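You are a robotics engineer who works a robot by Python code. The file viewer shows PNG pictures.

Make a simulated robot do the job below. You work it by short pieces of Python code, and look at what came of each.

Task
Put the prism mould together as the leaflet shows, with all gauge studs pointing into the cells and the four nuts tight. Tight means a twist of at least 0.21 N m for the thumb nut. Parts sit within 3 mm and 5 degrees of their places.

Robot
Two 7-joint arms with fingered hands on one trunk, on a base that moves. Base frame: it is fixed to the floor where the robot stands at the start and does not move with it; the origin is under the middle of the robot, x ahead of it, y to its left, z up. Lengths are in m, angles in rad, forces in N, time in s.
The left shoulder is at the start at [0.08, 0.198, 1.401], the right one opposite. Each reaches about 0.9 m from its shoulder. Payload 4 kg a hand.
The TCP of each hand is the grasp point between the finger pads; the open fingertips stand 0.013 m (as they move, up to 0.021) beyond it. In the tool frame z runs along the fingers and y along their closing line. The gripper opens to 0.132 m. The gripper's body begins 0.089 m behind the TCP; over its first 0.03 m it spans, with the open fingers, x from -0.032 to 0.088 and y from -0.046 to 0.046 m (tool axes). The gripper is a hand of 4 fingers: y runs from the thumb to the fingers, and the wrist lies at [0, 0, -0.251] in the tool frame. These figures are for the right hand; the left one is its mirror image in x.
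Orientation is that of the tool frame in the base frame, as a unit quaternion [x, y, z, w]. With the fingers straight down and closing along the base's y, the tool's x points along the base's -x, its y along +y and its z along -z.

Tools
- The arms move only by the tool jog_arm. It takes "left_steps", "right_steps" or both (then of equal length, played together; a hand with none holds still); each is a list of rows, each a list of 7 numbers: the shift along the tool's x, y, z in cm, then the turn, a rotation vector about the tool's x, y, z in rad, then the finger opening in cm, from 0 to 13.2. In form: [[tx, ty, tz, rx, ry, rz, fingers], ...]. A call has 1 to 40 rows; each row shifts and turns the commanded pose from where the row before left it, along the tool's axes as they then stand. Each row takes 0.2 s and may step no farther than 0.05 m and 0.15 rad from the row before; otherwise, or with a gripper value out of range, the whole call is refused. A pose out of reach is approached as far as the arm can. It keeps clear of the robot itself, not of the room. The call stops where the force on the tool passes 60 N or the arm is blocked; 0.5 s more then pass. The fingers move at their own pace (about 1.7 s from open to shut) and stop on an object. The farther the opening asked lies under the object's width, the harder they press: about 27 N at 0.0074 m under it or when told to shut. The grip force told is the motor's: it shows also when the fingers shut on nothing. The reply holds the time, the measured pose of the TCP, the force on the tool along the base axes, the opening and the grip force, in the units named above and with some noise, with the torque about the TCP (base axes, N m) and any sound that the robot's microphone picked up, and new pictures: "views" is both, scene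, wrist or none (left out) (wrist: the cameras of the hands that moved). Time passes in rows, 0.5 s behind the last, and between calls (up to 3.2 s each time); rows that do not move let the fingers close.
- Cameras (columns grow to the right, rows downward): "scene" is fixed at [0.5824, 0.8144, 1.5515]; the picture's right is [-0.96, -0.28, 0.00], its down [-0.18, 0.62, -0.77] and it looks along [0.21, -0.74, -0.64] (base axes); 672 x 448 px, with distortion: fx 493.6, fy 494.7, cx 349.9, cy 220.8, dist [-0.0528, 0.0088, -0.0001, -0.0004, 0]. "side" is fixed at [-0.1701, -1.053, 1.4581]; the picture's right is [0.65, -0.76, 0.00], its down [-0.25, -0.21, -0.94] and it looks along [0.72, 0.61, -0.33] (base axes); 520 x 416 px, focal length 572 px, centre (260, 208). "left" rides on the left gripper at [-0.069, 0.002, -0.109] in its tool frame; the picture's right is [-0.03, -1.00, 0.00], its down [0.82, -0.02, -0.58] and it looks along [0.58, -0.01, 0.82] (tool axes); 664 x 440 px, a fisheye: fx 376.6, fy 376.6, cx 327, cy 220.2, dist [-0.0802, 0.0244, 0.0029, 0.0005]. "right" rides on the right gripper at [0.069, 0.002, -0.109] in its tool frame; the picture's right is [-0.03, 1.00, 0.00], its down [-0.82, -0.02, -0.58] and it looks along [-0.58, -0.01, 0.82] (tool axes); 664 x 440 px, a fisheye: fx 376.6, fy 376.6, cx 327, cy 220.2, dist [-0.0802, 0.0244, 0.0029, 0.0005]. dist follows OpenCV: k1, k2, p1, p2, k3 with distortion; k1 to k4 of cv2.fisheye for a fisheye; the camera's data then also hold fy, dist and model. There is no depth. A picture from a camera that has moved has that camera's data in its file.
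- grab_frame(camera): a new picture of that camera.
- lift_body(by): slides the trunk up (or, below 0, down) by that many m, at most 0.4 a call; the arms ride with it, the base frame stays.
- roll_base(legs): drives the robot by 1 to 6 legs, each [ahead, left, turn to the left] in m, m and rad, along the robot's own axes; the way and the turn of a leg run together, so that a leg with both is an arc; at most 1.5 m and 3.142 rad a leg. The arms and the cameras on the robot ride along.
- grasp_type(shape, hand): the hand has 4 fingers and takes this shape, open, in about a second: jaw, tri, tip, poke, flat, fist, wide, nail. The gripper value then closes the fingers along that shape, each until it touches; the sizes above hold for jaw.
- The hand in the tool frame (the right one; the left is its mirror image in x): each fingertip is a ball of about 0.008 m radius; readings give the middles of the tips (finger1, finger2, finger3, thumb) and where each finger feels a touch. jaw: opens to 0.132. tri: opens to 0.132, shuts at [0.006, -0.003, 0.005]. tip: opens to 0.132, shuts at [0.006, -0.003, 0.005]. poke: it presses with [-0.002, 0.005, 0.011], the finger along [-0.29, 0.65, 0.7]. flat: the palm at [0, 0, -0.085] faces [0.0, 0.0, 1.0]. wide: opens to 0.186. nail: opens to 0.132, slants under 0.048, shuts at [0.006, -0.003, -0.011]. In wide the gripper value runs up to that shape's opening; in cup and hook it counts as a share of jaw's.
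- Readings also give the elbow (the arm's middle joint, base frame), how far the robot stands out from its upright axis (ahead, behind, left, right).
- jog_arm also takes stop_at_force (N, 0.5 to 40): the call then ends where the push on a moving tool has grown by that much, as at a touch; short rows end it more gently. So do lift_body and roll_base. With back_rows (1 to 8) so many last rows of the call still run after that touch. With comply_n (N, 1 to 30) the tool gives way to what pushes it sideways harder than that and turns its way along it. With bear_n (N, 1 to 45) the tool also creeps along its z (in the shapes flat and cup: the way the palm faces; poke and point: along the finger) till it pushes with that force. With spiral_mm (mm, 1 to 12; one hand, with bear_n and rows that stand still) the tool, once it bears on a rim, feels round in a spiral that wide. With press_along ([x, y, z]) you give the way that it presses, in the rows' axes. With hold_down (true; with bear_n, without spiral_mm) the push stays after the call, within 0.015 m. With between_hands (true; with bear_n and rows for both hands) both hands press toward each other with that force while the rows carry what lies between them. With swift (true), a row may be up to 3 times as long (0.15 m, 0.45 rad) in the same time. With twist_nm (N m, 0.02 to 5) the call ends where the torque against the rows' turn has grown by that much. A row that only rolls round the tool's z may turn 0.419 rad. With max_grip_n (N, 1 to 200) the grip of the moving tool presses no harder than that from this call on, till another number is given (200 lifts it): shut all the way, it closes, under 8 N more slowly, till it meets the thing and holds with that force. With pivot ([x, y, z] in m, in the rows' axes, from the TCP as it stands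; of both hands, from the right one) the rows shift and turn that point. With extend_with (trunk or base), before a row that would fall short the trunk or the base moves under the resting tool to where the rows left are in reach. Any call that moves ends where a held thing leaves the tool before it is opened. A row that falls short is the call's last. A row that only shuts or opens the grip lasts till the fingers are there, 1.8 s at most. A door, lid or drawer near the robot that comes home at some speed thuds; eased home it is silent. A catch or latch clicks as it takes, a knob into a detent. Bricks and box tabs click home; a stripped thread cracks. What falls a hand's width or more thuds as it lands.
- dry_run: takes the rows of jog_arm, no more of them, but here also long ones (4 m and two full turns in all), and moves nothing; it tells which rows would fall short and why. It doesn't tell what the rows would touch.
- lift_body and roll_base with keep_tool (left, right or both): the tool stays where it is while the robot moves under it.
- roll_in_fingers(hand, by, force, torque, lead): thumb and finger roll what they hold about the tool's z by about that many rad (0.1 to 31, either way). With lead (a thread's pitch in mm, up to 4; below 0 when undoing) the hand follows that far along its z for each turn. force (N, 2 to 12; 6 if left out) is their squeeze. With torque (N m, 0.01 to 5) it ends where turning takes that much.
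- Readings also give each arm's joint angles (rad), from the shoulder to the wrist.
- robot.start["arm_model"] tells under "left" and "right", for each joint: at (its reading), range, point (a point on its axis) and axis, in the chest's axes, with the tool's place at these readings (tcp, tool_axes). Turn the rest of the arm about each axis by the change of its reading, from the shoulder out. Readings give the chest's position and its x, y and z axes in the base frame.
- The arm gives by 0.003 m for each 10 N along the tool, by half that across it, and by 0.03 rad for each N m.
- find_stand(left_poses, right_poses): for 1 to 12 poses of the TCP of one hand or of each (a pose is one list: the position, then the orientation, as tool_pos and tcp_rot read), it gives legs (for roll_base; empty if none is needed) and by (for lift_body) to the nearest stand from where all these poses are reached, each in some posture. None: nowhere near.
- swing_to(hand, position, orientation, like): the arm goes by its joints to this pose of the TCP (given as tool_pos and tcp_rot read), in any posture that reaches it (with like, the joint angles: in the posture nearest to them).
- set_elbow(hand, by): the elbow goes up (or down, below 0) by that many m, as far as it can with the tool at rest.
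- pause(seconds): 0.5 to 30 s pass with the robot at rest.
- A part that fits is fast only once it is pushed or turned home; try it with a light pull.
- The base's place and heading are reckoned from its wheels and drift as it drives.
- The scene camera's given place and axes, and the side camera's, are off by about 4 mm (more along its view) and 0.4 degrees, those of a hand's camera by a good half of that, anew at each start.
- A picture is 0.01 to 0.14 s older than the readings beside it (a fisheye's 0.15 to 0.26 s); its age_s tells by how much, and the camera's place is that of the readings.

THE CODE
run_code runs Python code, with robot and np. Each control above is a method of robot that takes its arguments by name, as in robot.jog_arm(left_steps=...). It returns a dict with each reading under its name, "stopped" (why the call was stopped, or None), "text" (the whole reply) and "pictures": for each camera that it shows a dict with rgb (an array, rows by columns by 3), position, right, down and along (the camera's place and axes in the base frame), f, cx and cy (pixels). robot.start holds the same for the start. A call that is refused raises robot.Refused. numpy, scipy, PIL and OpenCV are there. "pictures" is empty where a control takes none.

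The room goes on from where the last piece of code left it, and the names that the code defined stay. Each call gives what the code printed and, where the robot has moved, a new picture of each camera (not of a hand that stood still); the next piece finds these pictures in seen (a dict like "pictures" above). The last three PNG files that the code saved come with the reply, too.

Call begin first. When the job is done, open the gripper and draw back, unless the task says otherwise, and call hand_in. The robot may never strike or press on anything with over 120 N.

Request:
begin()

```text
The code runs in /workdir/runs/start0.
t: 0.0
left_tool_pos: [0.5548, 0.3092, 0.9859]
left_tcp_rot: [0.0, 1.0, 0.001, 0.0]
left_ft_force: [-0.6, -0.7, -0.2]
left_wrist_torque: [0.01, -0.01, 0.0]
left_finger_gap: 0.1317
left_finger_force: 0.1
left_shape: jaw
left_fingertips: [[-0.018, 0.0738, 0.0059], [0.0172, 0.074, 0.0054], [0.018, -0.0742, 0.0049], [-0.0178, -0.0746, 0.0047]]
left_joint angles: [0.232, 0.489, 0.072, 1.492, 1.258, -2.82, 2.595]
left_elbow: [0.2741, 0.2418, 1.1297]
right_tool_pos: [0.3783, -0.0873, 1.0552]
right_tcp_rot: [0.0, 1.0, 0.0, -0.001]
right_ft_force: [0.5, 0.3, 0.2]
right_wrist_torque: [0.01, 0.01, 0.02]
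right_finger_gap: 0.1322
right_finger_force: 0.1
right_shape: jaw
right_fingertips: [[0.0182, 0.0737, 0.0059], [-0.0176, 0.0732, 0.0048], [-0.0181, -0.0737, 0.0061], [0.0178, -0.074, 0.0048]]
right_joint angles: [-0.354, -0.794, 1.63, 1.218, 1.871, 2.834, 0.654]
right_elbow: [0.1067, -0.1851, 1.1978]
trunk travel left (down, up): [-0.811, 0.029]
robot x, y, heading: [0.0012, -0.0026, -0.001]
stands out: [0.65, 0.275, 0.393, 0.31]
chest position: [0.0025, 0.0009, 1.4011]
chest axes: [[1.0, 0.0, -0.002], [0.0, 1.0, -0.0005], [0.002, 0.0005, 1.0]]
at 0 s; pictures: scene, right, left, side
```

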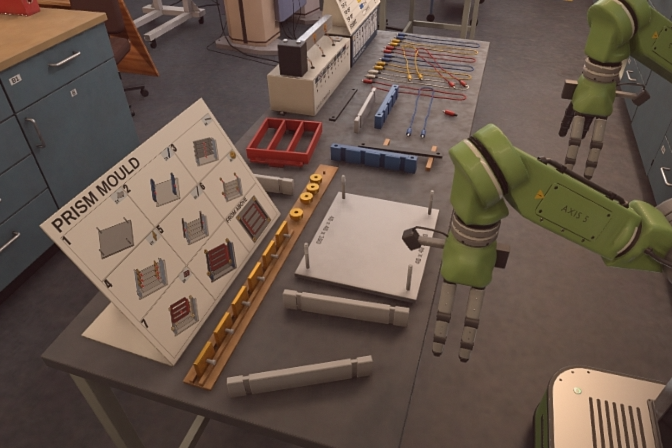

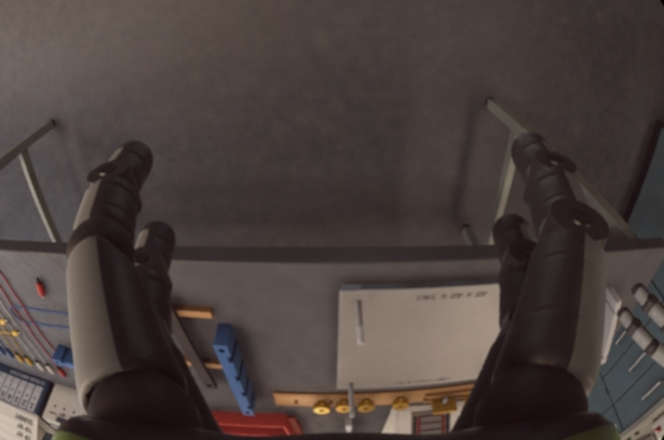

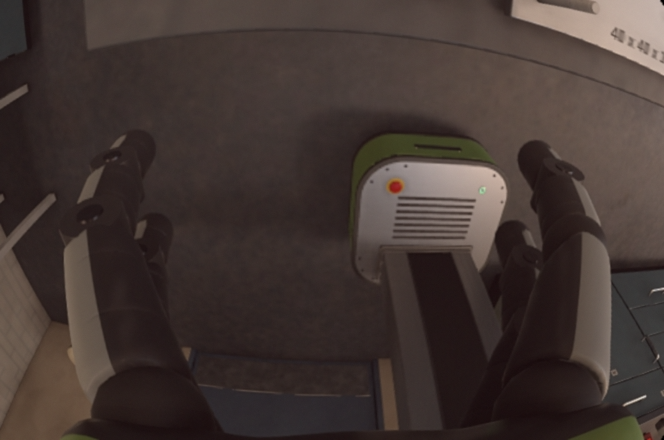

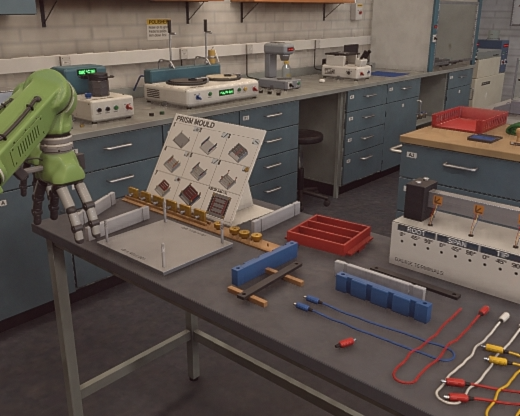

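```python
import cv2, os, json
from PIL import Image
print(os.getcwd())
print(robot.start.keys())
P=robot.start['pictures']
for k,v in P.items():
    print(k,{a:(b if a!='rgb' else b.shape) for a,b in v.items()})
def save(name,rgb,box=None,s=1):
    im=Image.fromarray(rgb)
    if box: im=im.crop(box)
    im=im.resize((int(im.width*s),int(im.height*s)),Image.BICUBIC)
    im.save(name)
save('a.png',P['scene']['rgb'],(30,90,300,380),4)
save('b.png',P['scene']['rgb'],(170,60,490,420),3.2)
save('c.png',P['side']['rgb'],(50,100,470,350),3)
print(robot.start['arm_model'])
```

```text
/workdir/runs/start0
dict_keys(['stopped', 'text', 't', 'left_tool_pos', 'left_tcp_rot', 'left_ft_force', 'left_wrist_torque', 'left_finger_gap', 'left_finger_force', 'left_shape', 'left_fingertips', 'left_joint angles', 'left_elbow', 'right_tool_pos', 'right_tcp_rot', 'right_ft_force', 'right_wrist_torque', 'right_finger_gap', 'right_finger_force', 'right_shape', 'right_fingertips', 'right_joint angles', 'right_elbow', 'trunk travel left (down, up)', 'robot x, y, heading', 'stands out', 'chest position', 'chest axes', 'pictures', 'arm_model'])
scene {'position': array([0.5824, 0.8144, 1.5515]), 'right': array([-0.9613, -0.2755,  0.    ]), 'down': array([-0.1764,  0.6156, -0.768 ]), 'along': array([ 0.2116, -0.7383, -0.6404]), 'f': 493.6, 'cx': 349.9, 'cy': 220.8, 'fy': 494.7, 'dist': array([-0.0528,  0.0088, -0.0001, -0.0004,  0.    ]), 'model': 'radial', 'age_s': 0.039, 'rgb': (448, 672, 3)}
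right {'position': array([ 0.3091, -0.0857,  1.1653]), 'right': array([ 2.570e-02,  9.997e-01, -2.000e-04]), 'down': array([ 0.8157, -0.0209,  0.5782]), 'along': array([ 0.578, -0.015, -0.816]), 'f': 376.6, 'cx': 327.0, 'cy': 220.2, 'fy': 376.6, 'dist': array([-0.0802,  0.0244,  0.0029,  0.0005]), 'model': 'fisheye', 'age_s': 0.177, 'rgb': (440, 664, 3)}
left {'position': array([0.6236, 0.311 , 1.0959]), 'right': array([ 0.0252, -0.9997, -0.0012]), 'down': array([-0.8163, -0.0212,  0.5772]), 'along': array([-0.577 , -0.0136, -0.8166]), 'f': 376.6, 'cx': 327.0, 'cy': 220.2, 'fy': 376.6, 'dist': array([-0.0802,  0.0244,  0.0029,  0.0005]), 'model': 'fisheye', 'age_s': 0.258, 'rgb': (440, 664, 3)}
side {'position': array([-0.1701, -1.053 ,  1.4581]), 'right': array([ 0.6457, -0.7636,  0.    ]), 'down': array([-0.2529, -0.2138, -0.9436]), 'along': array([ 0.7205,  0.6092, -0.3311]), 'f': 571.5, 'cx': 260.0, 'cy': 208.0, 'age_s': 0.099, 'rgb': (416, 520, 3)}
{'left': {'at': [0.23213, 0.48817, 0.07173, 1.49208, 1.25768, -2.8208, 2.596], 'range': [[-1.8675, 1.8675], [-1.15192, 2.16421], [-0.45379, 1.65806], [0.03491, 2.56563], [-2.86234, 2.86234], [-2.86234, 2.86234], [-3.00197, 3.00197]], 'point': [[0.0769, 0.1968, 0.1004], [0.0771, 0.1968, 0.0004], [0.1541, 0.215, -0.1478], [0.2709, 0.2426, -0.2707], [0.3713, 0.2664, -0.2572], [0.5501, 0.3086, -0.1608], [0.5503, 0.3087, -0.2308]], 'axis': [[-0.002, -0.0005, 1.0], [0.2301, -0.9732, 0.0], [0.2301, -0.9732, 0.0], [0.2301, -0.9732, 0.0], [-0.8617, -0.2037, -0.4646], [-0.7421, -0.4496, 0.4971], [-0.0035, -0.0011, 1.0]], 'slides': [False, False, False, False, False, False, False], 'tcp': [0.551, 0.3089, -0.4122], 'tool_axes': [[-1.0, 0.0004, -0.0035], [0.0004, 1.0, 0.0011], [0.0035, 0.0011, -1.0]]}, 'right': {'at': [-0.3536, -0.79447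, 1.63084, 1.21894, 1.87064, 2.83441, 0.65363], 'range': [[-1.8675, 1.8675], [-1.15192, 2.16421], [-0.45379, 1.65806], [0.03491, 2.56563], [-2.86234, 2.86234], [-2.86234, 2.86234], [-3.00197, 3.00197]], 'point': [[0.0769, -0.1983, 0.1002], [0.0771, -0.1982, 0.0002], [-0.035, -0.2397, -0.1177], [0.1047, -0.1881, -0.2032], [0.2015, -0.1524, -0.1894], [0.3736, -0.0888, -0.0924], [0.3738, -0.0888, -0.1624]], 'axis': [[0.002, 0.0005, -1.0], [0.3463, -0.9381, 0.0002], [0.3463, -0.9381, 0.0002], [0.3463, -0.9381, 0.0002], [0.8292, 0.3062, 0.4675], [0.6891, 0.5269, -0.4975], [0.0033, 0.0008, -1.0]], 'slides': [False, False, False, False, False, False, False], 'tcp': [0.3744, -0.0886, -0.3438], 'tool_axes': [[-1.0, 0.0, -0.0033], [0.0, 1.0, 0.0008], [0.0033, 0.0008, -1.0]]}}
at 0 s; pictures: a.png, b.png, c.png
```

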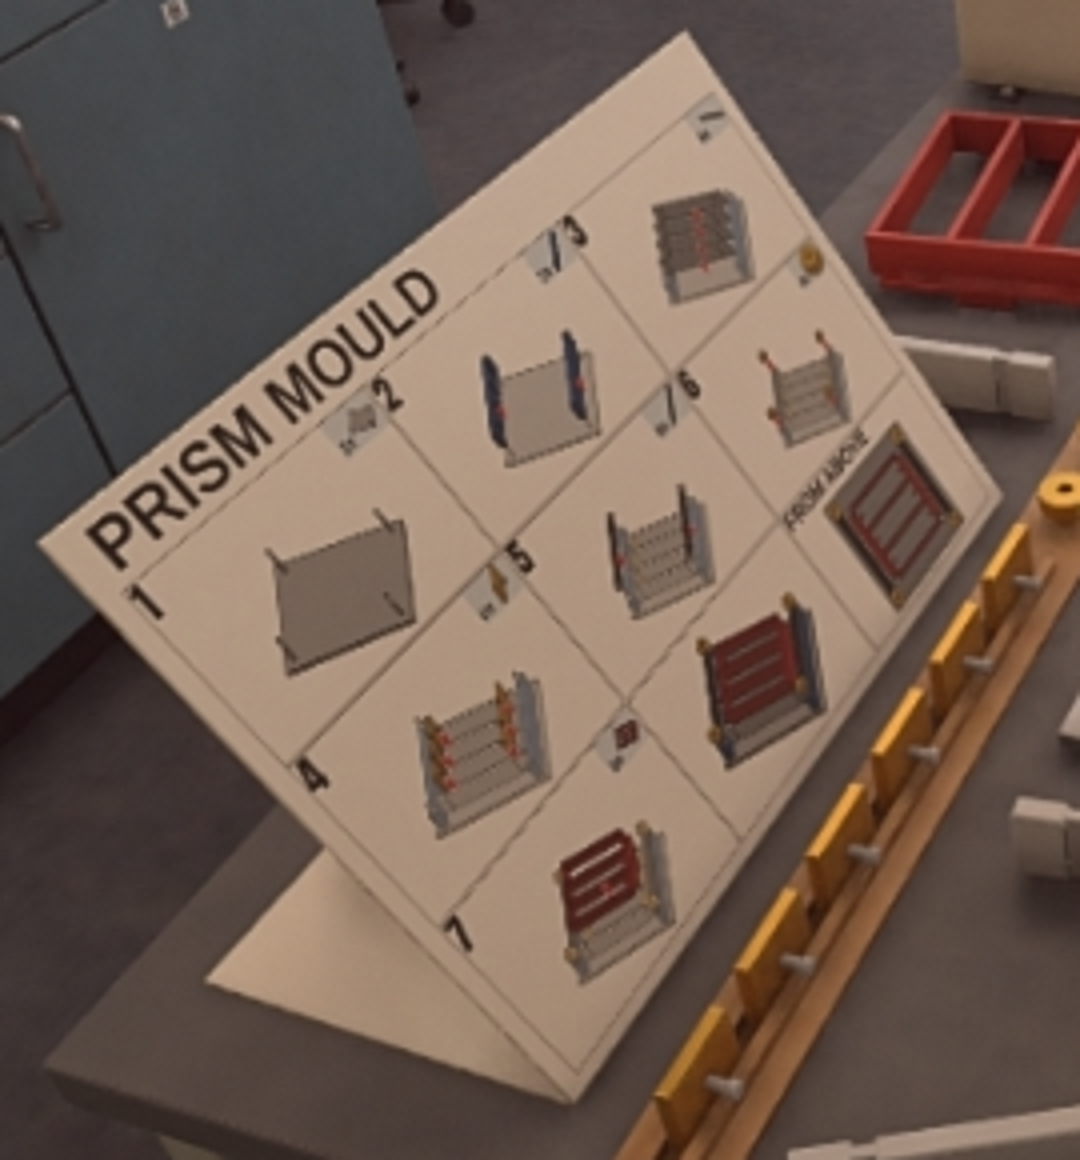

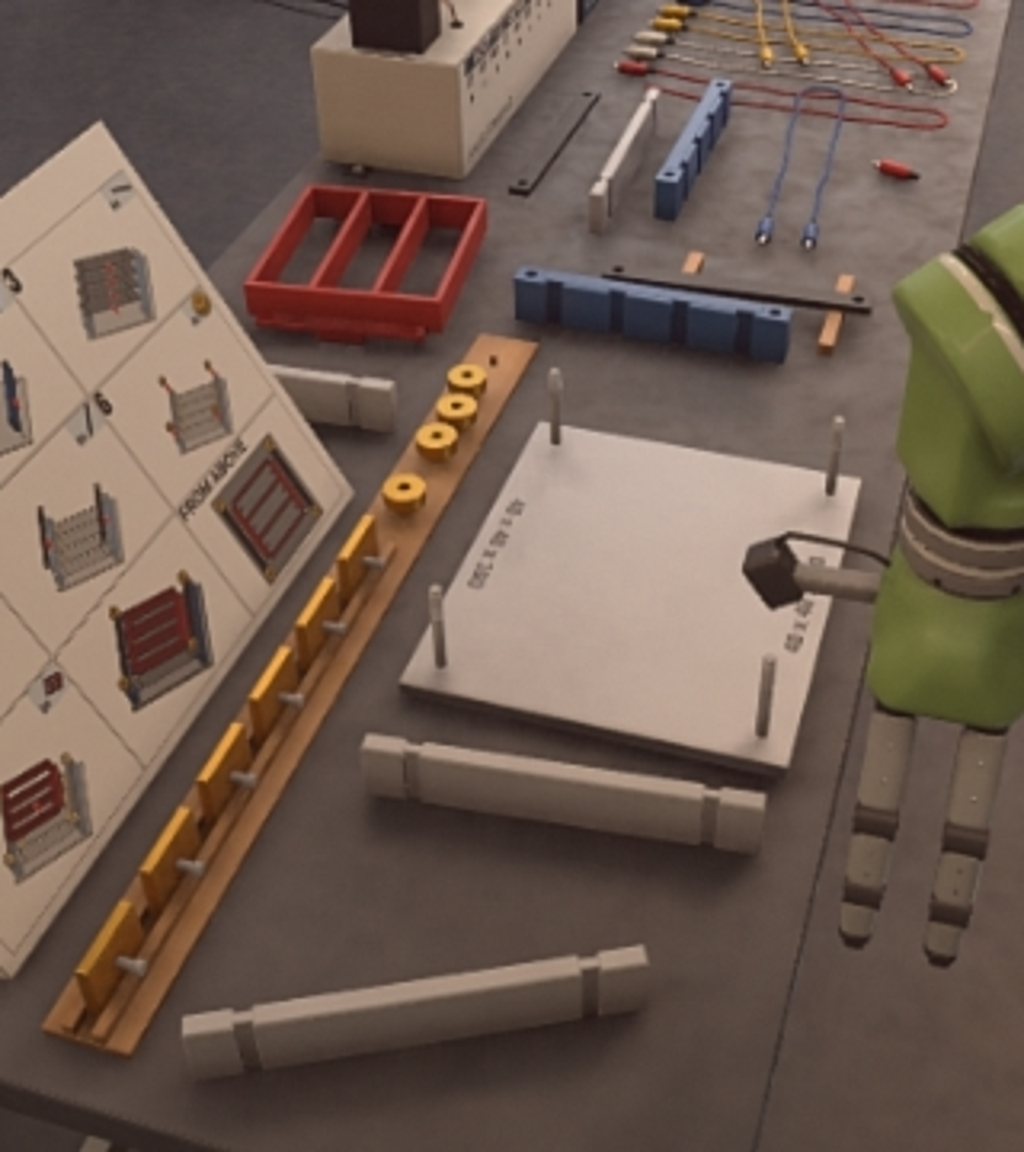

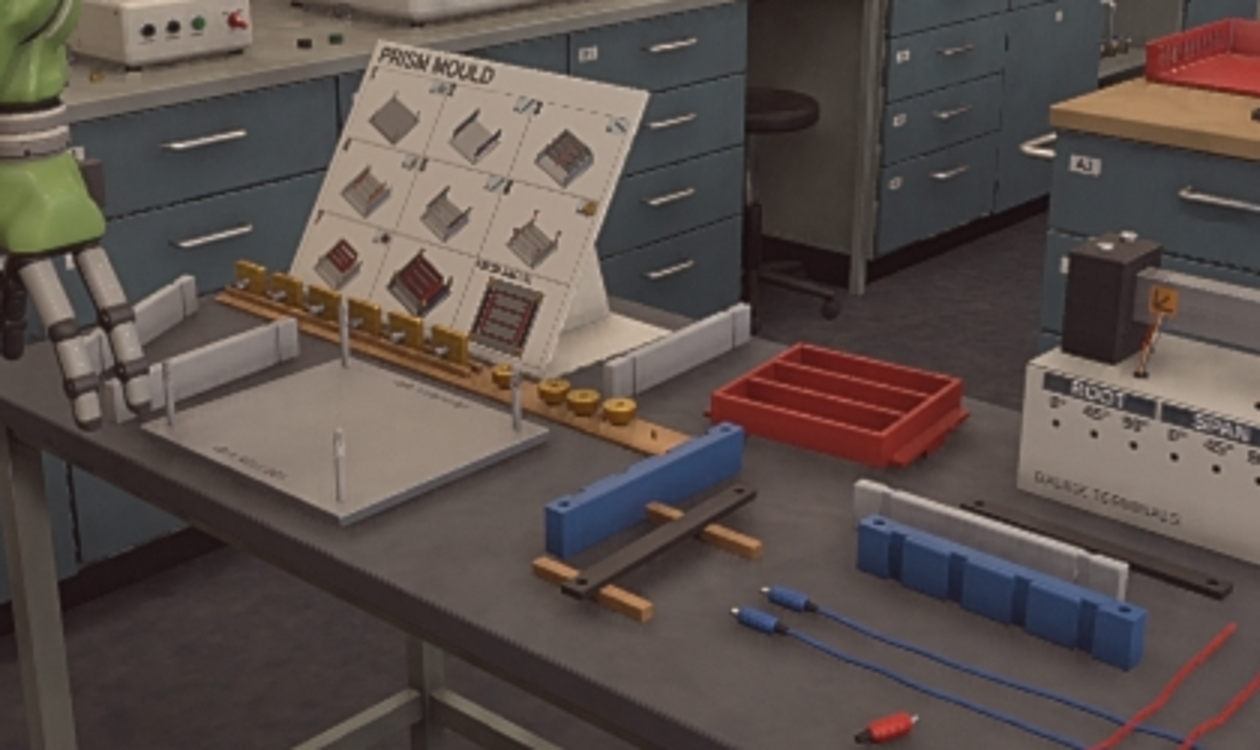

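```python
src = r'''
import numpy as np, cv2
from PIL import Image, ImageDraw
from scipy.spatial.transform import Rotation as Rot
np.set_printoptions(precision=4,suppress=True,linewidth=160)
def camR(c): 
    M=np.array([c['right'],c['down'],c['along']],float)
    u,s,vt=np.linalg.svd(M); return u@vt
def camK(c): return np.array([[c['f'],0,c['cx']],[0,c.get('fy',c['f']),c['cy']],[0,0,1.]])
def proj(c,X):
    X=np.atleast_2d(np.array(X,float)); Y=(X-c['position'])@camR(c).T
    m=c.get('model')
    if m=='fisheye':
        r=np.hypot(Y[:,0],Y[:,1]); th=np.arctan2(r,Y[:,2]); k=c['dist']
        td=th*(1+k[0]*th**2+k[1]*th**4+k[2]*th**6+k[3]*th**8)
        s=td/np.maximum(r,1e-12)
        return np.c_[c['f']*Y[:,0]*s+c['cx'],c['fy']*Y[:,1]*s+c['cy']]
    d=np.array(c.get('dist',np.zeros(5)),float)
    return cv2.projectPoints(Y.reshape(-1,1,3),np.zeros(3),np.zeros(3),camK(c),d)[0].reshape(-1,2)
def ray(c,uv):
    uv=np.atleast_2d(np.array(uv,float))
    if c.get('model')=='fisheye':
        x=(uv[:,0]-c['cx'])/c['f']; y=(uv[:,1]-c['cy'])/c['fy']; td=np.hypot(x,y); th=td.copy(); k=c['dist']
        for i in range(12):
            f=th*(1+k[0]*th**2+k[1]*th**4+k[2]*th**6+k[3]*th**8)-td
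            df=1+3*k[0]*th**2+5*k[1]*th**4+7*k[2]*th**6+9*k[3]*th**8
            th=th-f/df
        s=np.sin(th)/np.maximum(td,1e-12)
        Y=np.c_[x*s,y*s,np.cos(th)]
    else:
        d=np.array(c.get('dist',np.zeros(5)),float)
        p=cv2.undistortPoints(uv.reshape(-1,1,2),camK(c),d).reshape(-1,2)
        Y=np.c_[p,np.ones(len(p))]; Y/=np.linalg.norm(Y,axis=1)[:,None]
    return Y@camR(c)
def onz(c,uv,z):
    d=ray(c,uv); t=(z-c['position'][2])/d[:,2]
    r=c['position']+d*t[:,None]
    return r[0] if len(r)==1 else r
def tri(obs):
    A=np.zeros((3,3)); b=np.zeros(3)
    for c,uv in obs:
        d=ray(c,uv)[0]; M=np.eye(3)-np.outer(d,d); A+=M; b+=M@c['position']
    X=np.linalg.solve(A,b)
    return X,[np.round(proj(c,X)[0]-np.array(uv),1) for c,uv in obs]
def save(name,rgb,box=None,s=1,grid=0,pts=None,gain=1.0):
    if gain!=1.0: rgb=np.clip(255*(rgb/255.)**(1/gain),0,255).astype(np.uint8)
    im=Image.fromarray(rgb)
    if box is None: box=(0,0,im.width,im.height)
    box=tuple(int(b) for b in box)
    im=im.crop(box)
    im=im.resize((int(im.width*s),int(im.height*s)),Image.BICUBIC)
    d=ImageDraw.Draw(im)
    if grid:
        for x in range(-(-box[0]//grid)*grid,box[2],grid):
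            X=(x+.5-box[0])*s; d.line([X,0,X,8],fill=(0,255,255)); d.text((X+2,8),str(x),fill=(0,255,255))
            for y in range(-(-box[1]//grid)*grid,box[3],grid):
                Y=(y+.5-box[1])*s; d.ellipse([X-1,Y-1,X+1,Y+1],fill=(0,255,255))
        for y in range(-(-box[1]//grid)*grid,box[3],grid):
            Y=(y+.5-box[1])*s; d.line([0,Y,8,Y],fill=(0,255,255)); d.text((10,Y-5),str(y),fill=(0,255,255))
    if pts is not None:
        for p in np.atleast_2d(pts):
            X=(p[0]+.5-box[0])*s; Y=(p[1]+.5-box[1])*s
            d.line([X-5,Y,X+5,Y],fill=(0,255,0)); d.line([X,Y-5,X,Y+5],fill=(0,255,0))
    im.save(name); return im
def planeview(c,o,ex,ey,w,h,res):
    # picture of a plane: pixel (i,j) = o+ex*i*res+ey*j*res
    W=int(w/res);H=int(h/res)
    ii,jj=np.meshgrid(np.arange(W),np.arange(H))
    X=np.array(o)+np.outer(ii.ravel()*res,ex)+np.outer(jj.ravel()*res,ey)
    uv=proj(c,X).astype(np.float32)
    return cv2.remap(c['rgb'],uv[:,0].reshape(H,W),uv[:,1].reshape(H,W),cv2.INTER_CUBIC)
def topview(name,c,z,xc,yc,half=0.1,px=900,grid=0.02,gain=1.3,pts=None,hy=None):
    # seen from above, x up, y to the left
    hy=hy or half
    res=2*max(half,hy)/px
    rgb=planeview(c,[xc+half,yc+hy,z],[0,-1,0],[-1,0,0],2*hy,2*half,res)
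    rgb=np.clip(255*(rgb/255.)**(1/gain),0,255).astype(np.uint8)
    im=Image.fromarray(rgb); d=ImageDraw.Draw(im)
    if grid:
        xs=np.arange(np.ceil((xc-half)/grid),np.floor((xc+half)/grid)+1)*grid
        ys=np.arange(np.ceil((yc-hy)/grid),np.floor((yc+hy)/grid)+1)*grid
        for y in ys:
            X=(yc+hy-y)/res; d.text((X-14,2),'%.3f'%y,fill=(0,255,255))
            for x in xs:
                Y=(xc+half-x)/res; d.ellipse([X-1,Y-1,X+1,Y+1],fill=(0,255,255))
        for x in xs:
            Y=(xc+half-x)/res; d.text((2,Y-5),'%.3f'%x,fill=(0,255,255))
    if pts is not None:
        for p in np.atleast_2d(pts):
            X=(yc+hy-p[1])/res;Y=(xc+half-p[0])/res
            d.line([X-6,Y,X+6,Y],fill=(0,255,0)); d.line([X,Y-6,X,Y+6],fill=(0,255,0))
    if name: im.save(name)
    return im
'''
open('util.py','w').write(src); exec(src)
sc,sd=P['scene'],P['side']
def B(x,y): return (170+x/3.2-.5,60+y/3.2-.5)
def C(x,y): return (50+x/3-.5,100+y/3-.5)
def A(x,y): return (30+x/4-.5,90+y/4-.5)
pp={'plate near-right':(B(860,480),C(343,516)),'plate far right':(B(540,423),C(549,430)),'plate near left':(B(785,765),C(142,427)),
'stud nr top':(B(839,420),C(339,430)),'stud fr top':(B(556,370),C(516,368)),'stud fl top':(B(436,588),C(345,300)),'stud nl top':(B(768,657),C(167,362)),
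'stud nr bot':(B(830,493),C(340,502)),'leaf TL':(A(40,541),C(379,41)),'leaf TR':(A(686,32),C(648,91)),'leaf BR':(A(1001,495),C(548,368)),
'nut1':(B(466,376),C(619,403)),'nut4':(B(404,487),C(505,369)),'hop':(B(487,199),C(962,378)),'hop2':(B(440,297),C(884,438))}
for k,(a,b) in pp.items(): print(k,tri([(sc,a),(sd,b)]))
```

```text
plate near-right (array([ 0.6301, -0.0746,  0.8607]), [array([0.1, 0.1]), array([ 0.1, -0.1])])
plate far right (array([ 0.8671, -0.0787,  0.8597]), [array([-0.1, -0.1]), array([-0.1,  0.1])])
plate near left (array([0.6334, 0.2015, 0.8623]), [array([0.3, 0.3]), array([ 0.2, -0.1])])
stud nr top (array([ 0.6485, -0.0539,  0.9237]), [array([0.1, 0.1]), array([ 0.1, -0.1])])
stud fr top (array([ 0.8477, -0.0597,  0.9214]), [array([0.3, 0.5]), array([ 0.3, -0.4])])
stud fl top (array([0.8527, 0.1788, 0.9287]), [array([-1. , -1.4]), array([-0.8,  0.8])])
stud nl top (array([0.6521, 0.1809, 0.9244]), [array([0.3, 0.3]), array([ 0.3, -0.2])])
stud nr bot (array([ 0.6472, -0.0527,  0.8611]), [array([0.4, 0.5]), array([ 0.5, -0.4])])
leaf TL (array([1.1428, 0.4371, 1.114 ]), [array([-0.3, -0.5]), array([-0.1,  0.2])])
leaf TR (array([1.1217, 0.0189, 1.1134]), [array([-0.4, -0.9]), array([-0.3,  0.6])])
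leaf BR (array([0.9751, 0.0271, 0.858 ]), [array([-1.3, -2. ]), array([-1.2,  1.4])])
nut1 (array([ 0.9332, -0.1046,  0.872 ]), [array([-0.1, -0.2]), array([-0.1,  0.2])])
nut4 (array([0.9291, 0.0354, 0.8729]), [array([0.1, 0.2]), array([ 0.1, -0.1])])
hop (array([ 1.025 , -0.3806,  0.9035]), [array([ -5.8, -13. ]), array([-8.7, 12.9])])
hop2 (array([ 1.0416, -0.3032,  0.8326]), [array([-4.7, -9. ]), array([-6.2,  8.4])])
at 0 s; pictures: none, as the robot has not moved
```

```python
topview('a.png',sc,0.85,0.9,-0.05,half=0.4,hy=0.7,px=1400,grid=0.1)
topview('b.png',sd,0.85,0.9,-0.05,half=0.4,hy=0.7,px=1400,grid=0.1)
```

```text
at 0 s; pictures: a.png, b.png
```

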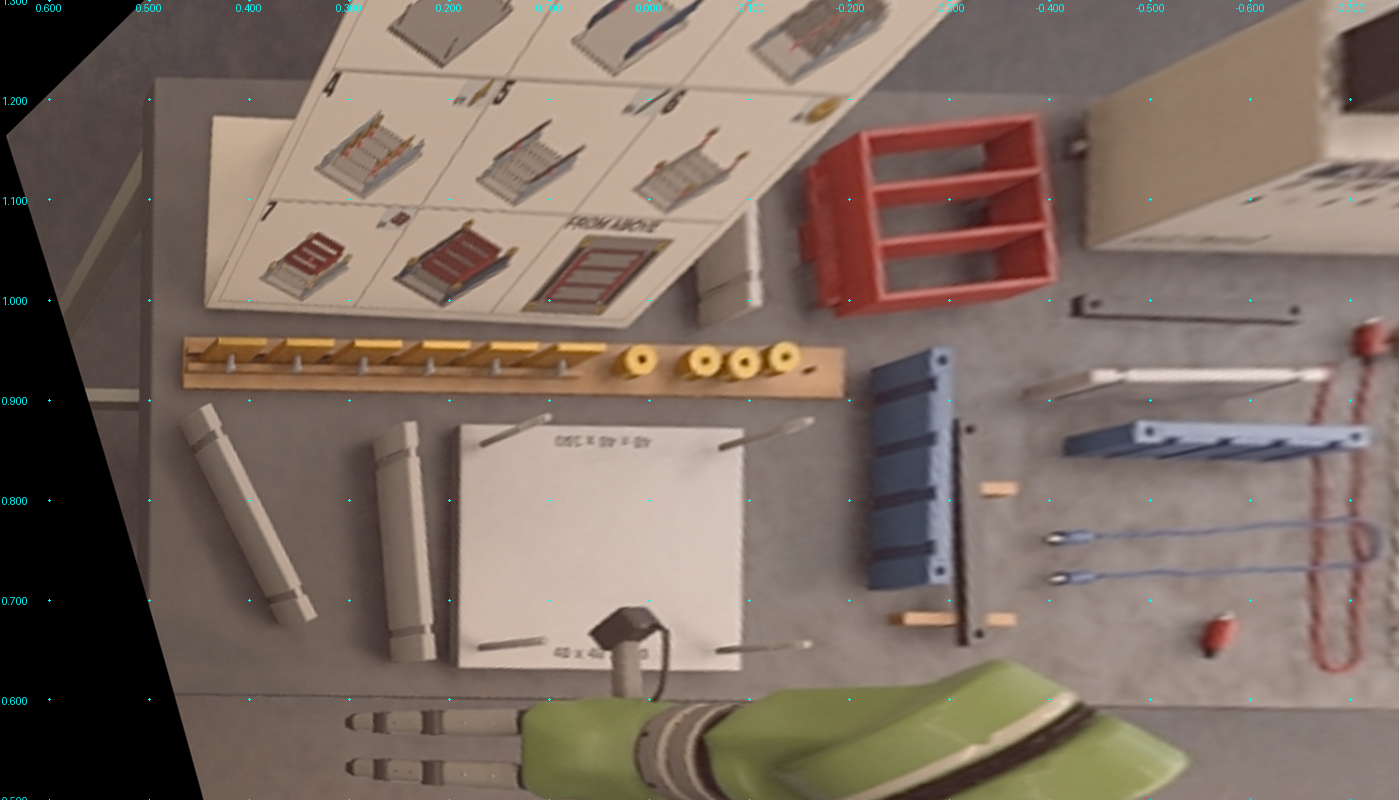

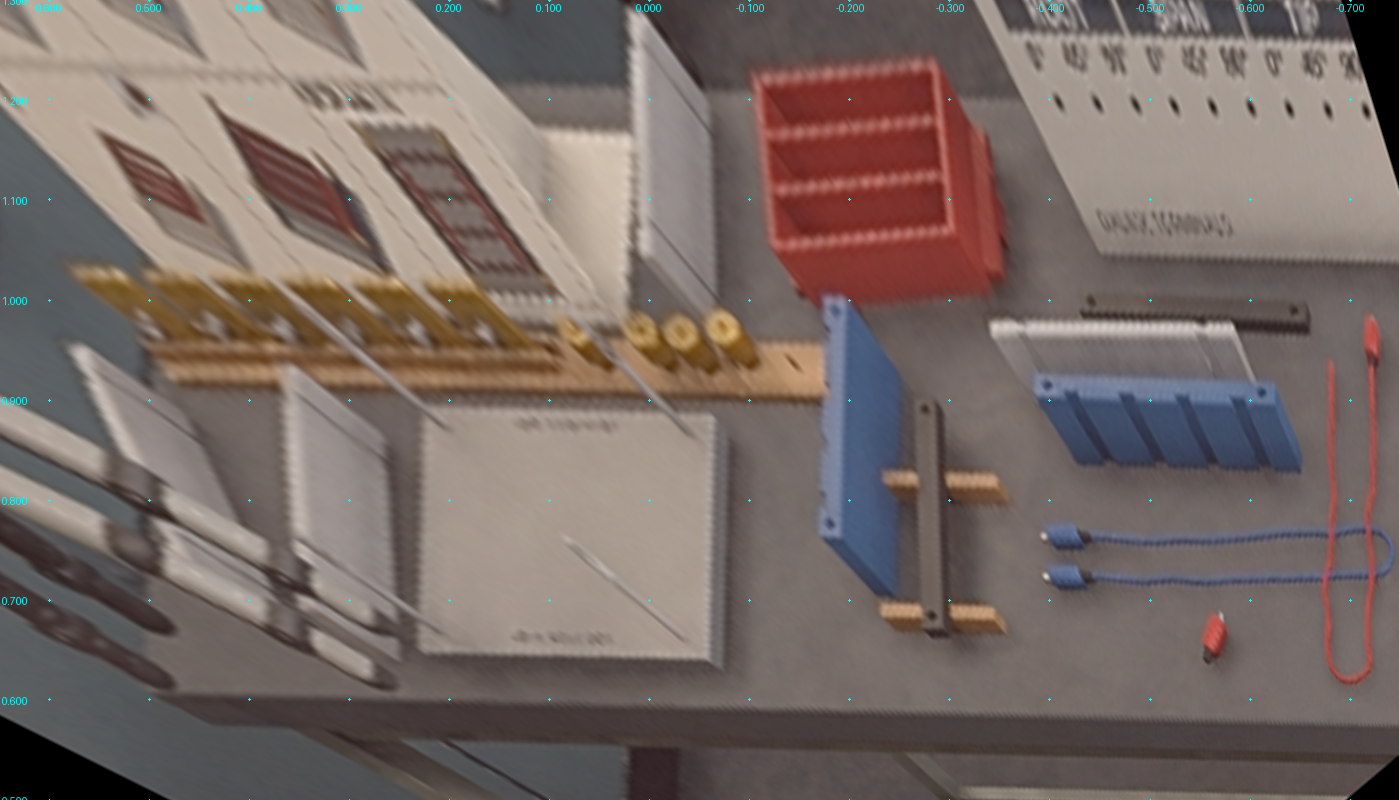

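```python
src2 = r'''
from scipy.spatial.transform import Slerp
ST={'r':robot.start}
GRIP={'left':13.2,'right':13.2}
def upd(r):
    ST['r']=r; return r
def pose(h,r=None):
    r=r or ST['r']; return np.array(r[h+'_tool_pos'],float),Rot.from_quat(r[h+'_tcp_rot'])
def Rdown(yaw=0.,pitch=0.,roll=0.):
    # yaw 0: tool x = -X, y=+Y ; pitch>0 leans fingers toward +X (before the yaw)
    return Rot.from_euler('z',yaw)*Rot.from_euler('y',-pitch)*Rot.from_euler('x',roll)*Rot.from_quat([0,1,0,0])
def yaw_of(R):
    y=R.as_matrix()[:,1]; return np.arctan2(-y[0],y[1])
def mkrows(p0,R0,p1,R1,g0,g1=None,step=0.03,rstep=0.12,n=None,ease=False):
    g1=g0 if g1 is None else g1
    rv=(R0.inv()*R1).as_rotvec(); d=np.array(p1)-p0
    if n is None: n=max(1,int(np.ceil(max(np.linalg.norm(d)/step,np.linalg.norm(rv)/rstep))))
    ts=np.linspace(0,1,n+1)
    if ease and n>=2:
        w=np.r_[.35,.7,np.ones(max(n-1,0)),.7,.35]; ts=np.r_[0,np.cumsum(w)/w.sum()]
    rows=[]
    for a,b in zip(ts[:-1],ts[1:]):
        Ra=R0*Rot.from_rotvec(rv*a)
        rows.append([float(x) for x in list(Ra.inv().apply(d*(b-a))*100)+list(rv*(b-a))+[g0+(g1-g0)*b]])
    return rows
def brief(h,r=None):
    r=r or ST['r']; p,R=pose(h,r); z=R.as_matrix()[:,2]
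    print(h,'t',r['t'],'pos',p,'yaw %.1f'%np.degrees(yaw_of(R)),'z',np.round(z,3),'F',r[h+'_ft_force'],'T',r[h+'_wrist_torque'],'gap',r[h+'_finger_gap'],'grip',r[h+'_finger_force'],'stop',r['stopped'])
    for l in r['text'].split('\n'):
        k=l.split(':')[0]
        if k.startswith(('left_','right_')) :
            if k.startswith(h) and 'touch' in k: print('   ',l)
            continue
        if k in ('t','trunk travel left (down, up)','robot x, y, heading','stands out','chest position','chest axes') or not l.strip(): continue
        print('   ',l)
def jog(h,rows,quiet=False,**kw):
    r=None
    for i in range(0,len(rows),40):
        r=upd(robot.jog_arm(**{h+'_steps':rows[i:i+40]},**kw))
        if r['stopped']: break
    GRIP[h]=rows[-1][6]
    if not quiet or r['stopped']: brief(h)
    return r
def move(h,p=None,R=None,g=None,step=0.03,rstep=0.12,n=None,ease=True,hold=0,quiet=False,**kw):
    p0,R0=pose(h); p=p0 if p is None else np.array(p,float); R=R0 if R is None else R
    g=GRIP[h] if g is None else g
    rows=mkrows(p0,R0,p,R,g,g,step,rstep,n,ease)+[[0,0,0,0,0,0,g]]*hold
    return jog(h,rows,quiet=quiet,**kw)
def rel(h,d=(0,0,0),dyaw=0.,g=None,step=0.03,rstep=0.12,n=None,ease=False,hold=0,quiet=False,rot=None,**kw):
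    p0,R0=pose(h); g=GRIP[h] if g is None else g
    R1=Rot.from_rotvec(rot if rot is not None else [0,0,dyaw])*R0
    rows=mkrows(p0,R0,p0+np.array(d,float),R1,g,g,step,rstep,n,ease)+[[0,0,0,0,0,0,g]]*hold
    return jog(h,rows,quiet=quiet,**kw)
def grip(h,g,n=1,**kw): return jog(h,[[0,0,0,0,0,0,g]]*n,**kw)
def pic(cam):
    r=robot.grab_frame(camera=cam); return r['pictures'][cam]
def dry(h,p,R):
    p0,R0=pose(h); r=robot.dry_run(**{h+'_steps':mkrows(p0,R0,np.array(p,float),R,GRIP[h],step=0.1,rstep=0.3)})
    print(r['text'])
def joints(h): return np.array(ST['r'][h+'_joint angles'])
'''
open('util2.py','w').write(src2); exec(src2)
move('left',[0.52,0.31,1.08],Rdown(0))
dry('left',[0.52,0.31,1.08],Rdown(np.pi*0.99))
dry('left',[0.52,0.31,1.08],Rdown(-np.pi*0.99))
print(joints('left'))
r=robot.grab_frame(camera='scene'); print(r.keys(), r['text'])
```

```text
left t 2.5 pos [0.5186 0.31   1.0812] yaw -0.0 z [-0.002  0.002 -1.   ] F [-0.4, 1.1, -0.3] T [0.01, -0.01, -0.03] gap 0.1317 grip 0.1 stop None
    left joints allow a turn about the tool's z of: [5.585, -0.698]
left hand would fall short: row 3, 4, 5, 6, 7, 8, 9, 10, 11 (row 3: joint 3, 7 at its end (1 is at the shoulder); short by 0.001 m and 0.087 rad; another posture of the arm reaches the last pose; with extend_with the robot looks for a place from which the rows are in reach)
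left fingertips at the last pose, as now bent (base frame): [[0.5, 0.237, 1.076], [0.536, 0.236, 1.076], [0.541, 0.384, 1.075], [0.505, 0.385, 1.075]]
every row is in reach
left fingertips at the last pose, as now bent (base frame): [[0.505, 0.236, 1.076], [0.541, 0.237, 1.076], [0.536, 0.385, 1.075], [0.5, 0.384, 1.075]]
[ 0.253 -0.037  1.325  0.777  1.314 -2.882  2.632]
dict_keys(['stopped', 'text', 'taken', 'pictures']) taken
at 3 s; pictures: scene, left, side
```

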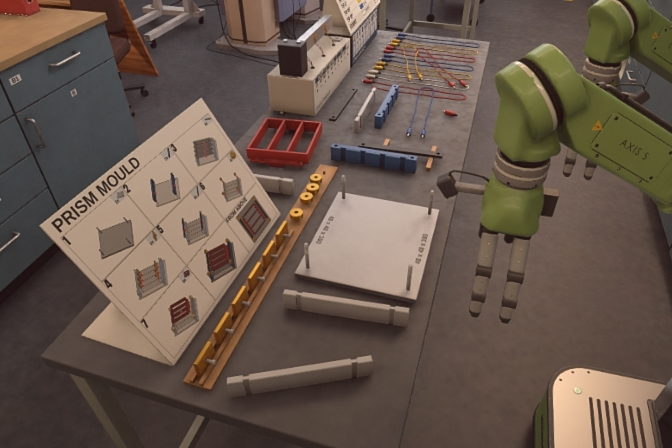

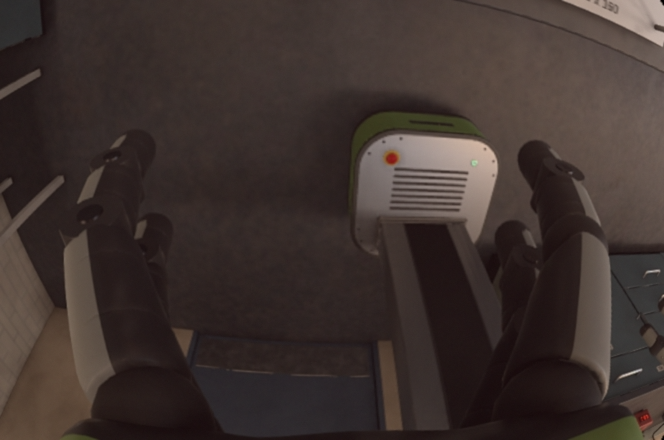

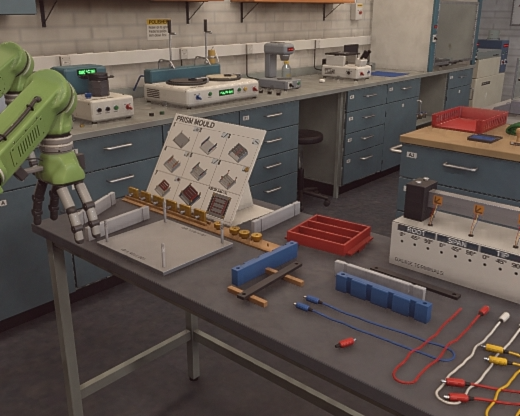

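```python
move('left',[0.52,0.31,1.08],Rdown(-np.pi/2))
move('left',[0.52,0.31,1.08],Rdown(-np.pi))
r=upd(robot.roll_base(legs=[[0.25,0,0]])); print(r['text'])
```

```text
left t 6.4 pos [0.5191 0.3089 1.0792] yaw -90.2 z [-0.    -0.006 -1.   ] F [0.5, -1.5, -0.4] T [0.02, 0.0, 0.01] gap 0.1317 grip 0.1 stop None
    left joints allow a turn about the tool's z of: [4.014, -2.269]
left t 10.3 pos [0.5225 0.3119 1.0798] yaw -179.8 z [-0.002  0.004 -1.   ] F [0.2, -0.9, -0.8] T [-0.01, 0.03, -0.02] gap 0.1317 grip 0.0 stop None
    left joints allow a turn about the tool's z of: [2.443, -3.84]
t: 12.6
left_tool_pos: [0.774, 0.3112, 1.0825]
left_tcp_rot: [1.0, 0.003, 0.002, -0.001]
left_ft_force: [0.8, -0.2, -0.2]
left_wrist_torque: [-0.01, 0.01, -0.01]
left_finger_gap: 0.1317
left_finger_force: 0.0
left_shape: jaw
left_fingertips: [[-0.018, 0.0738, 0.0059], [0.0172, 0.074, 0.0054], [0.018, -0.0742, 0.0049], [-0.0178, -0.0746, 0.0047]]
left_joint angles: [0.251, -0.003, 1.159, 0.913, 1.312, -2.882, -0.503]
left_elbow: [0.4969, 0.2387, 1.2187]
right_tool_pos: [0.6299, -0.0881, 1.0567]
right_tcp_rot: [0.0, 1.0, 0.0, 0.0]
right_ft_force: [-1.1, 0.9, -0.1]
right_wrist_torque: [-0.01, -0.01, -0.03]
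right_finger_gap: 0.1322
right_finger_force: 0.0
right_shape: jaw
right_fingertips: [[0.0182, 0.0737, 0.0059], [-0.0176, 0.0732, 0.0048], [-0.0181, -0.0737, 0.0061], [0.0178, -0.074, 0.0048]]
right_joint angles: [-0.354, -0.731, 1.478, 1.304, 1.881, 2.824, 0.665]
right_elbow: [0.3606, -0.1866, 1.2]
trunk travel left (down, up): [-0.832, 0.008]
robot x, y, heading: [0.252, -0.001, -0.001]
stands out: [0.577, 0.275, 0.395, 0.307]
chest position: [0.2542, -0.0005, 1.424]
chest axes: [[1.0, 0.0001, 0.0008], [-0.0001, 1.0, -0.0005], [-0.0008, 0.0005, 1.0]]
at 13 s; pictures: scene, right, left, side
```

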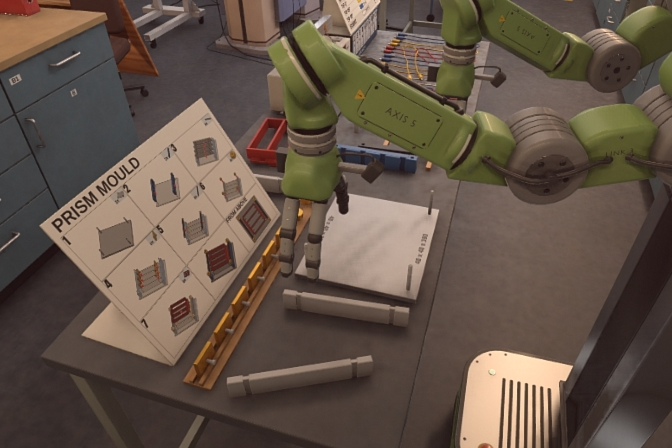

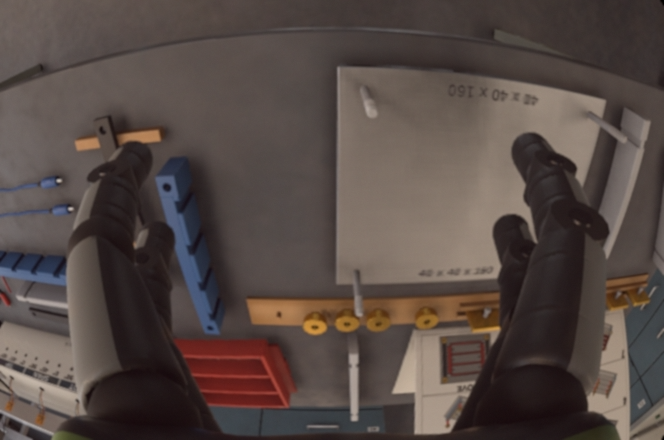

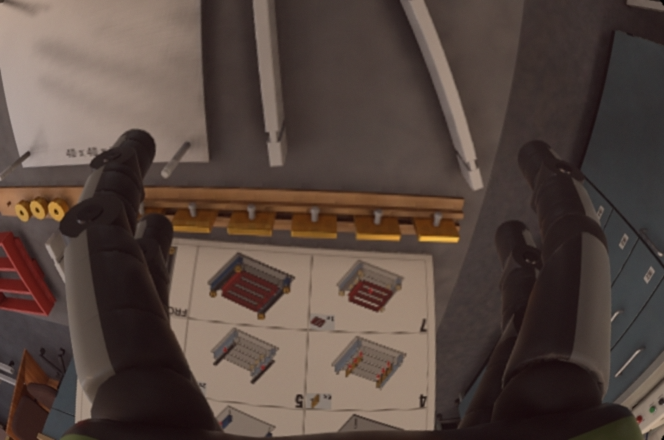

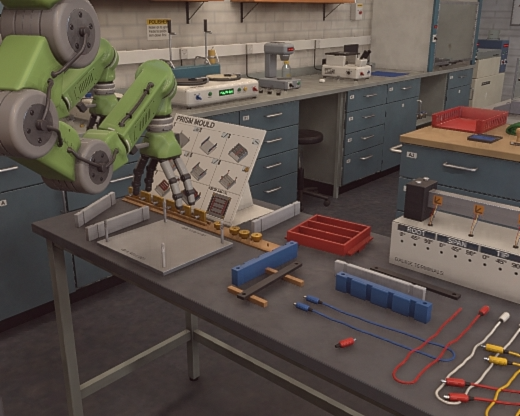

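```python
def tilt(a,R): return Rot.from_euler('y',-a)*R
Rl=tilt(0.6,Rdown(-np.pi))
dry('left',[0.95,0.23,1.05],Rl)
move('left',[0.95,0.23,1.05],Rl,hold=2)
c=pic('left'); L1=c
TL=np.array([1.1428,0.4371,1.114]);TR=np.array([1.1217,0.0189,1.1134]);BR=np.array([0.9751,0.0271,0.858])
ex=(TR-TL)/np.linalg.norm(TR-TL); ey=BR-TR; ey-=ex*(ey@ex); ey/=np.linalg.norm(ey)
im=planeview(c,TL-ex*.01-ey*.01,ex,ey,0.44,0.32,0.0003); save('a.png',im,gain=1.4)
```

```text
every row is in reach
left fingertips at the last pose, as now bent (base frame): [[0.94, 0.156, 1.034], [0.97, 0.156, 1.054], [0.97, 0.304, 1.055], [0.94, 0.304, 1.034]]
left t 15.0 pos [0.9526 0.2292 1.0482] yaw -179.9 z [ 0.562  0.006 -0.827] F [-0.6, -0.5, -0.3] T [0.0, 0.02, 0.03] gap 0.1317 grip 0.1 stop None
    left joints allow a turn about the tool's z of: [1.92, -4.189]
at 15 s; pictures: scene, right, left, side, a.png
```

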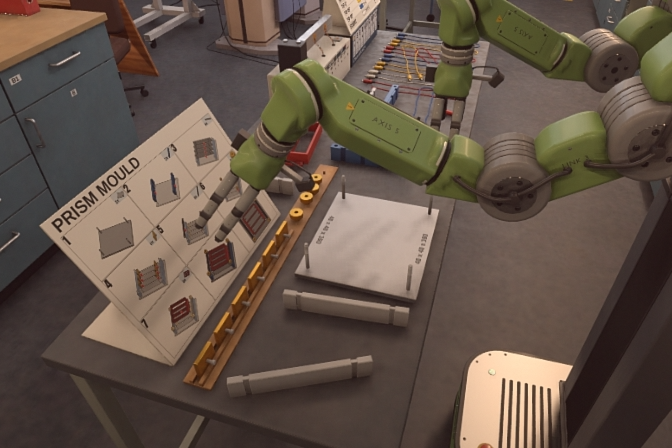

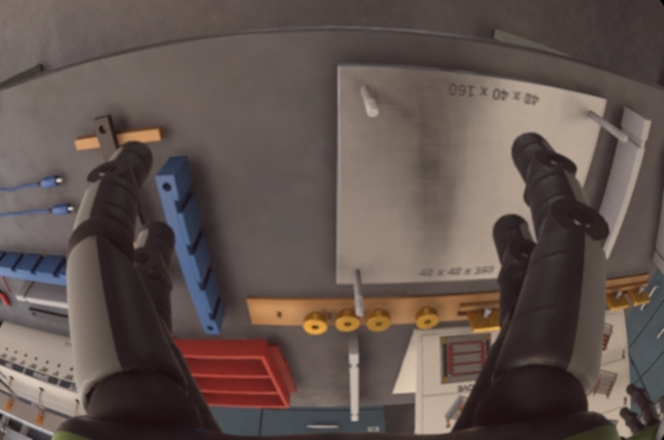

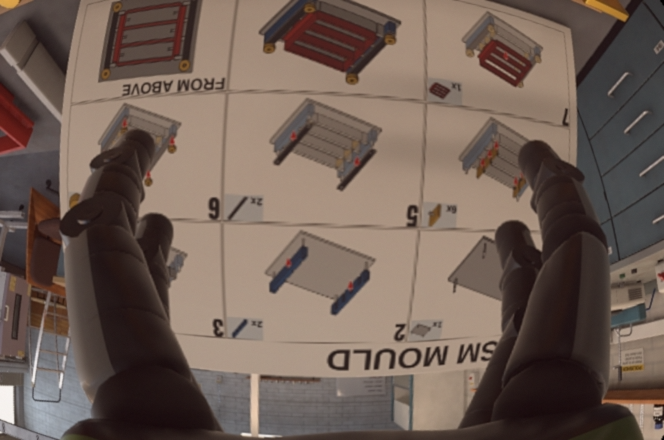

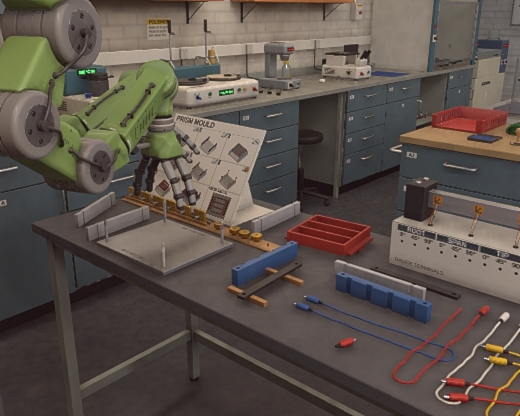

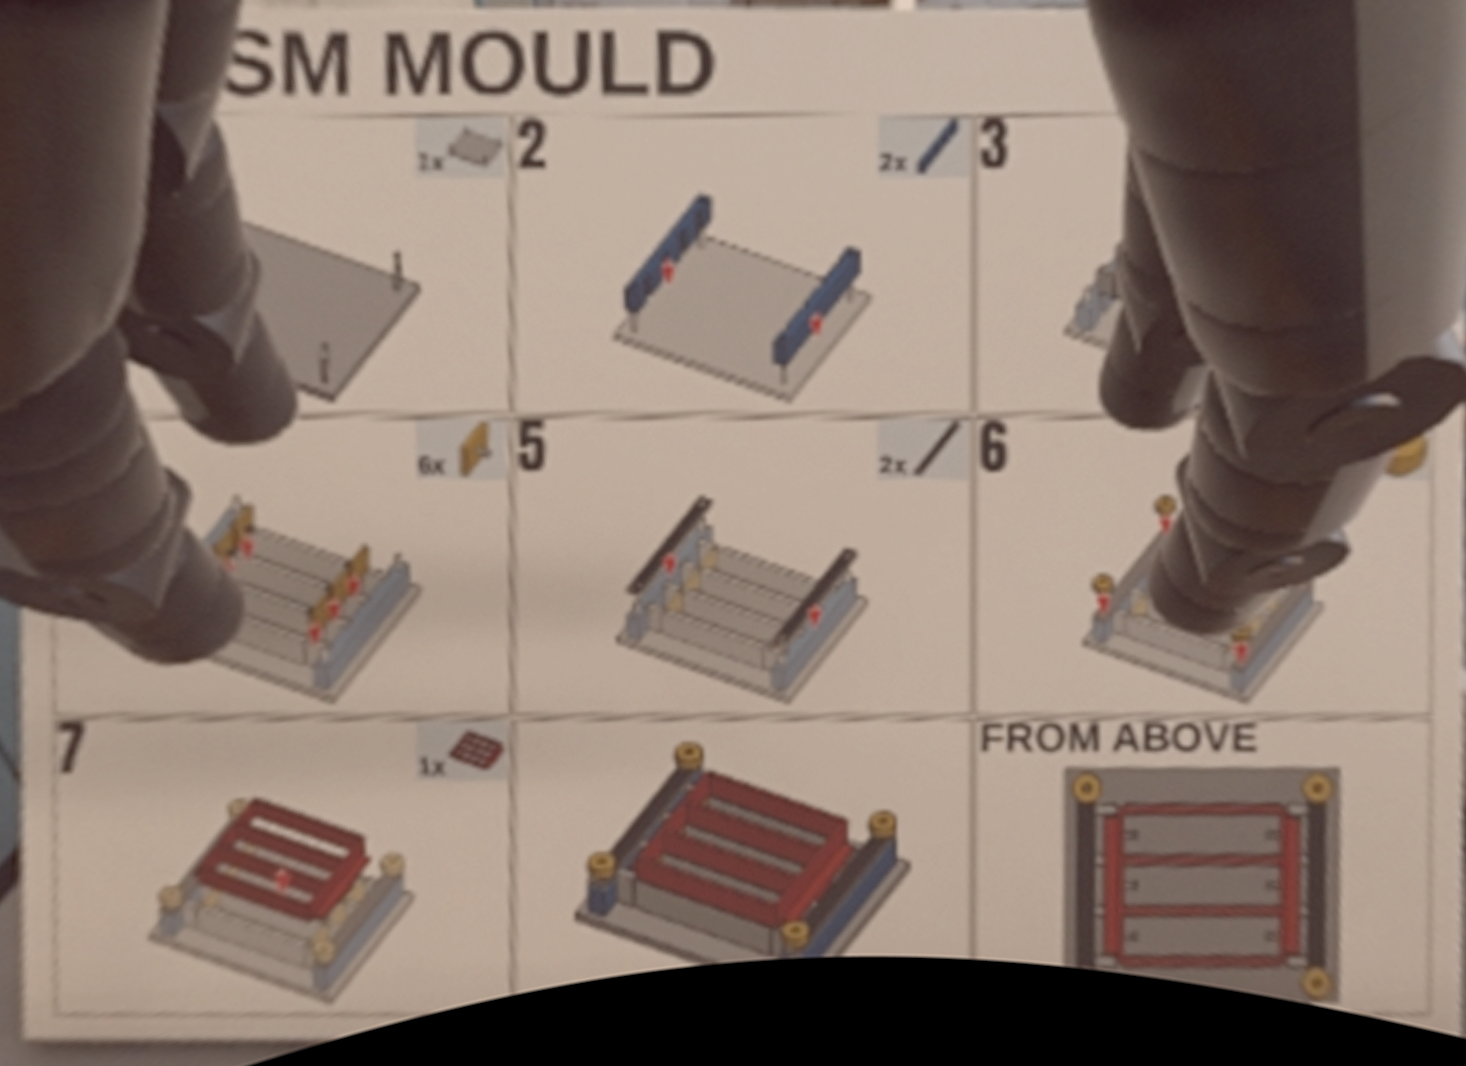

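```python
nrm=np.cross(ex,ey); nrm*=np.sign(nrm[2]); print(nrm)
Rl=tilt(0.42,Rdown(-np.pi))
def camto(h,cp,R):
    off=np.array([-0.069,0.002,-0.109]) if h=='left' else np.array([0.069,0.002,-0.109])
    return np.array(cp)-R.apply(off)
def avgplane(cam,o,ex,ey,w,h,res,n=4):
    return np.mean([planeview(pic(cam),o,ex,ey,w,h,res).astype(float) for i in range(n)],0).astype(np.uint8)
ims=[]
for u,v in [(0.09,0.15),(0.33,0.12),(0.30,0.21)]:
    tgt=TL+ex*u+ey*v
    p=camto('left',tgt+nrm*0.2,Rl); print(p,(p-TL)@nrm)
    move('left',p,Rl,hold=2)
    ims.append(avgplane('left',tgt-ex*.12-ey*.11,ex,ey,0.24,0.22,0.00022))
for n,i in zip('abc',ims): save(n+'.png',i,gain=1.3)
```

```text
[-0.8659  0.043   0.4984]
[0.9979 0.3618 1.0121] 0.0714664543157895
left t 17.3 pos [0.9986 0.3616 1.0115] yaw 179.7 z [ 0.412 -0.011 -0.911] F [-0.3, -0.2, 0.4] T [0.01, 0.01, 0.03] gap 0.1317 grip 0.0 stop None
    left joints allow a turn about the tool's z of: [1.571, -4.538]
[1.0007 0.1213 1.0378] 0.07146645431578962
left t 20.7 pos [1.0009 0.1208 1.037 ] yaw -179.8 z [ 0.409  0.003 -0.913] F [-0.1, -0.1, -0.5] T [0.02, 0.0, 0.0] gap 0.1317 grip 0.1 stop None
    left joints allow a turn about the tool's z of: [2.094, -4.014]
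[0.9574 0.1536 0.9598] 0.07146645431578937
left t 22.6 pos [0.9565 0.1551 0.9597] yaw 179.7 z [ 0.405  0.001 -0.914] F [-0.7, 0.0, -0.6] T [0.01, 0.0, 0.02] gap 0.1317 grip 0.0 stop None
    left joints allow a turn about the tool's z of: [1.92, -4.014]
at 23 s; pictures: scene, left, side, a.png, b.png, c.png
```

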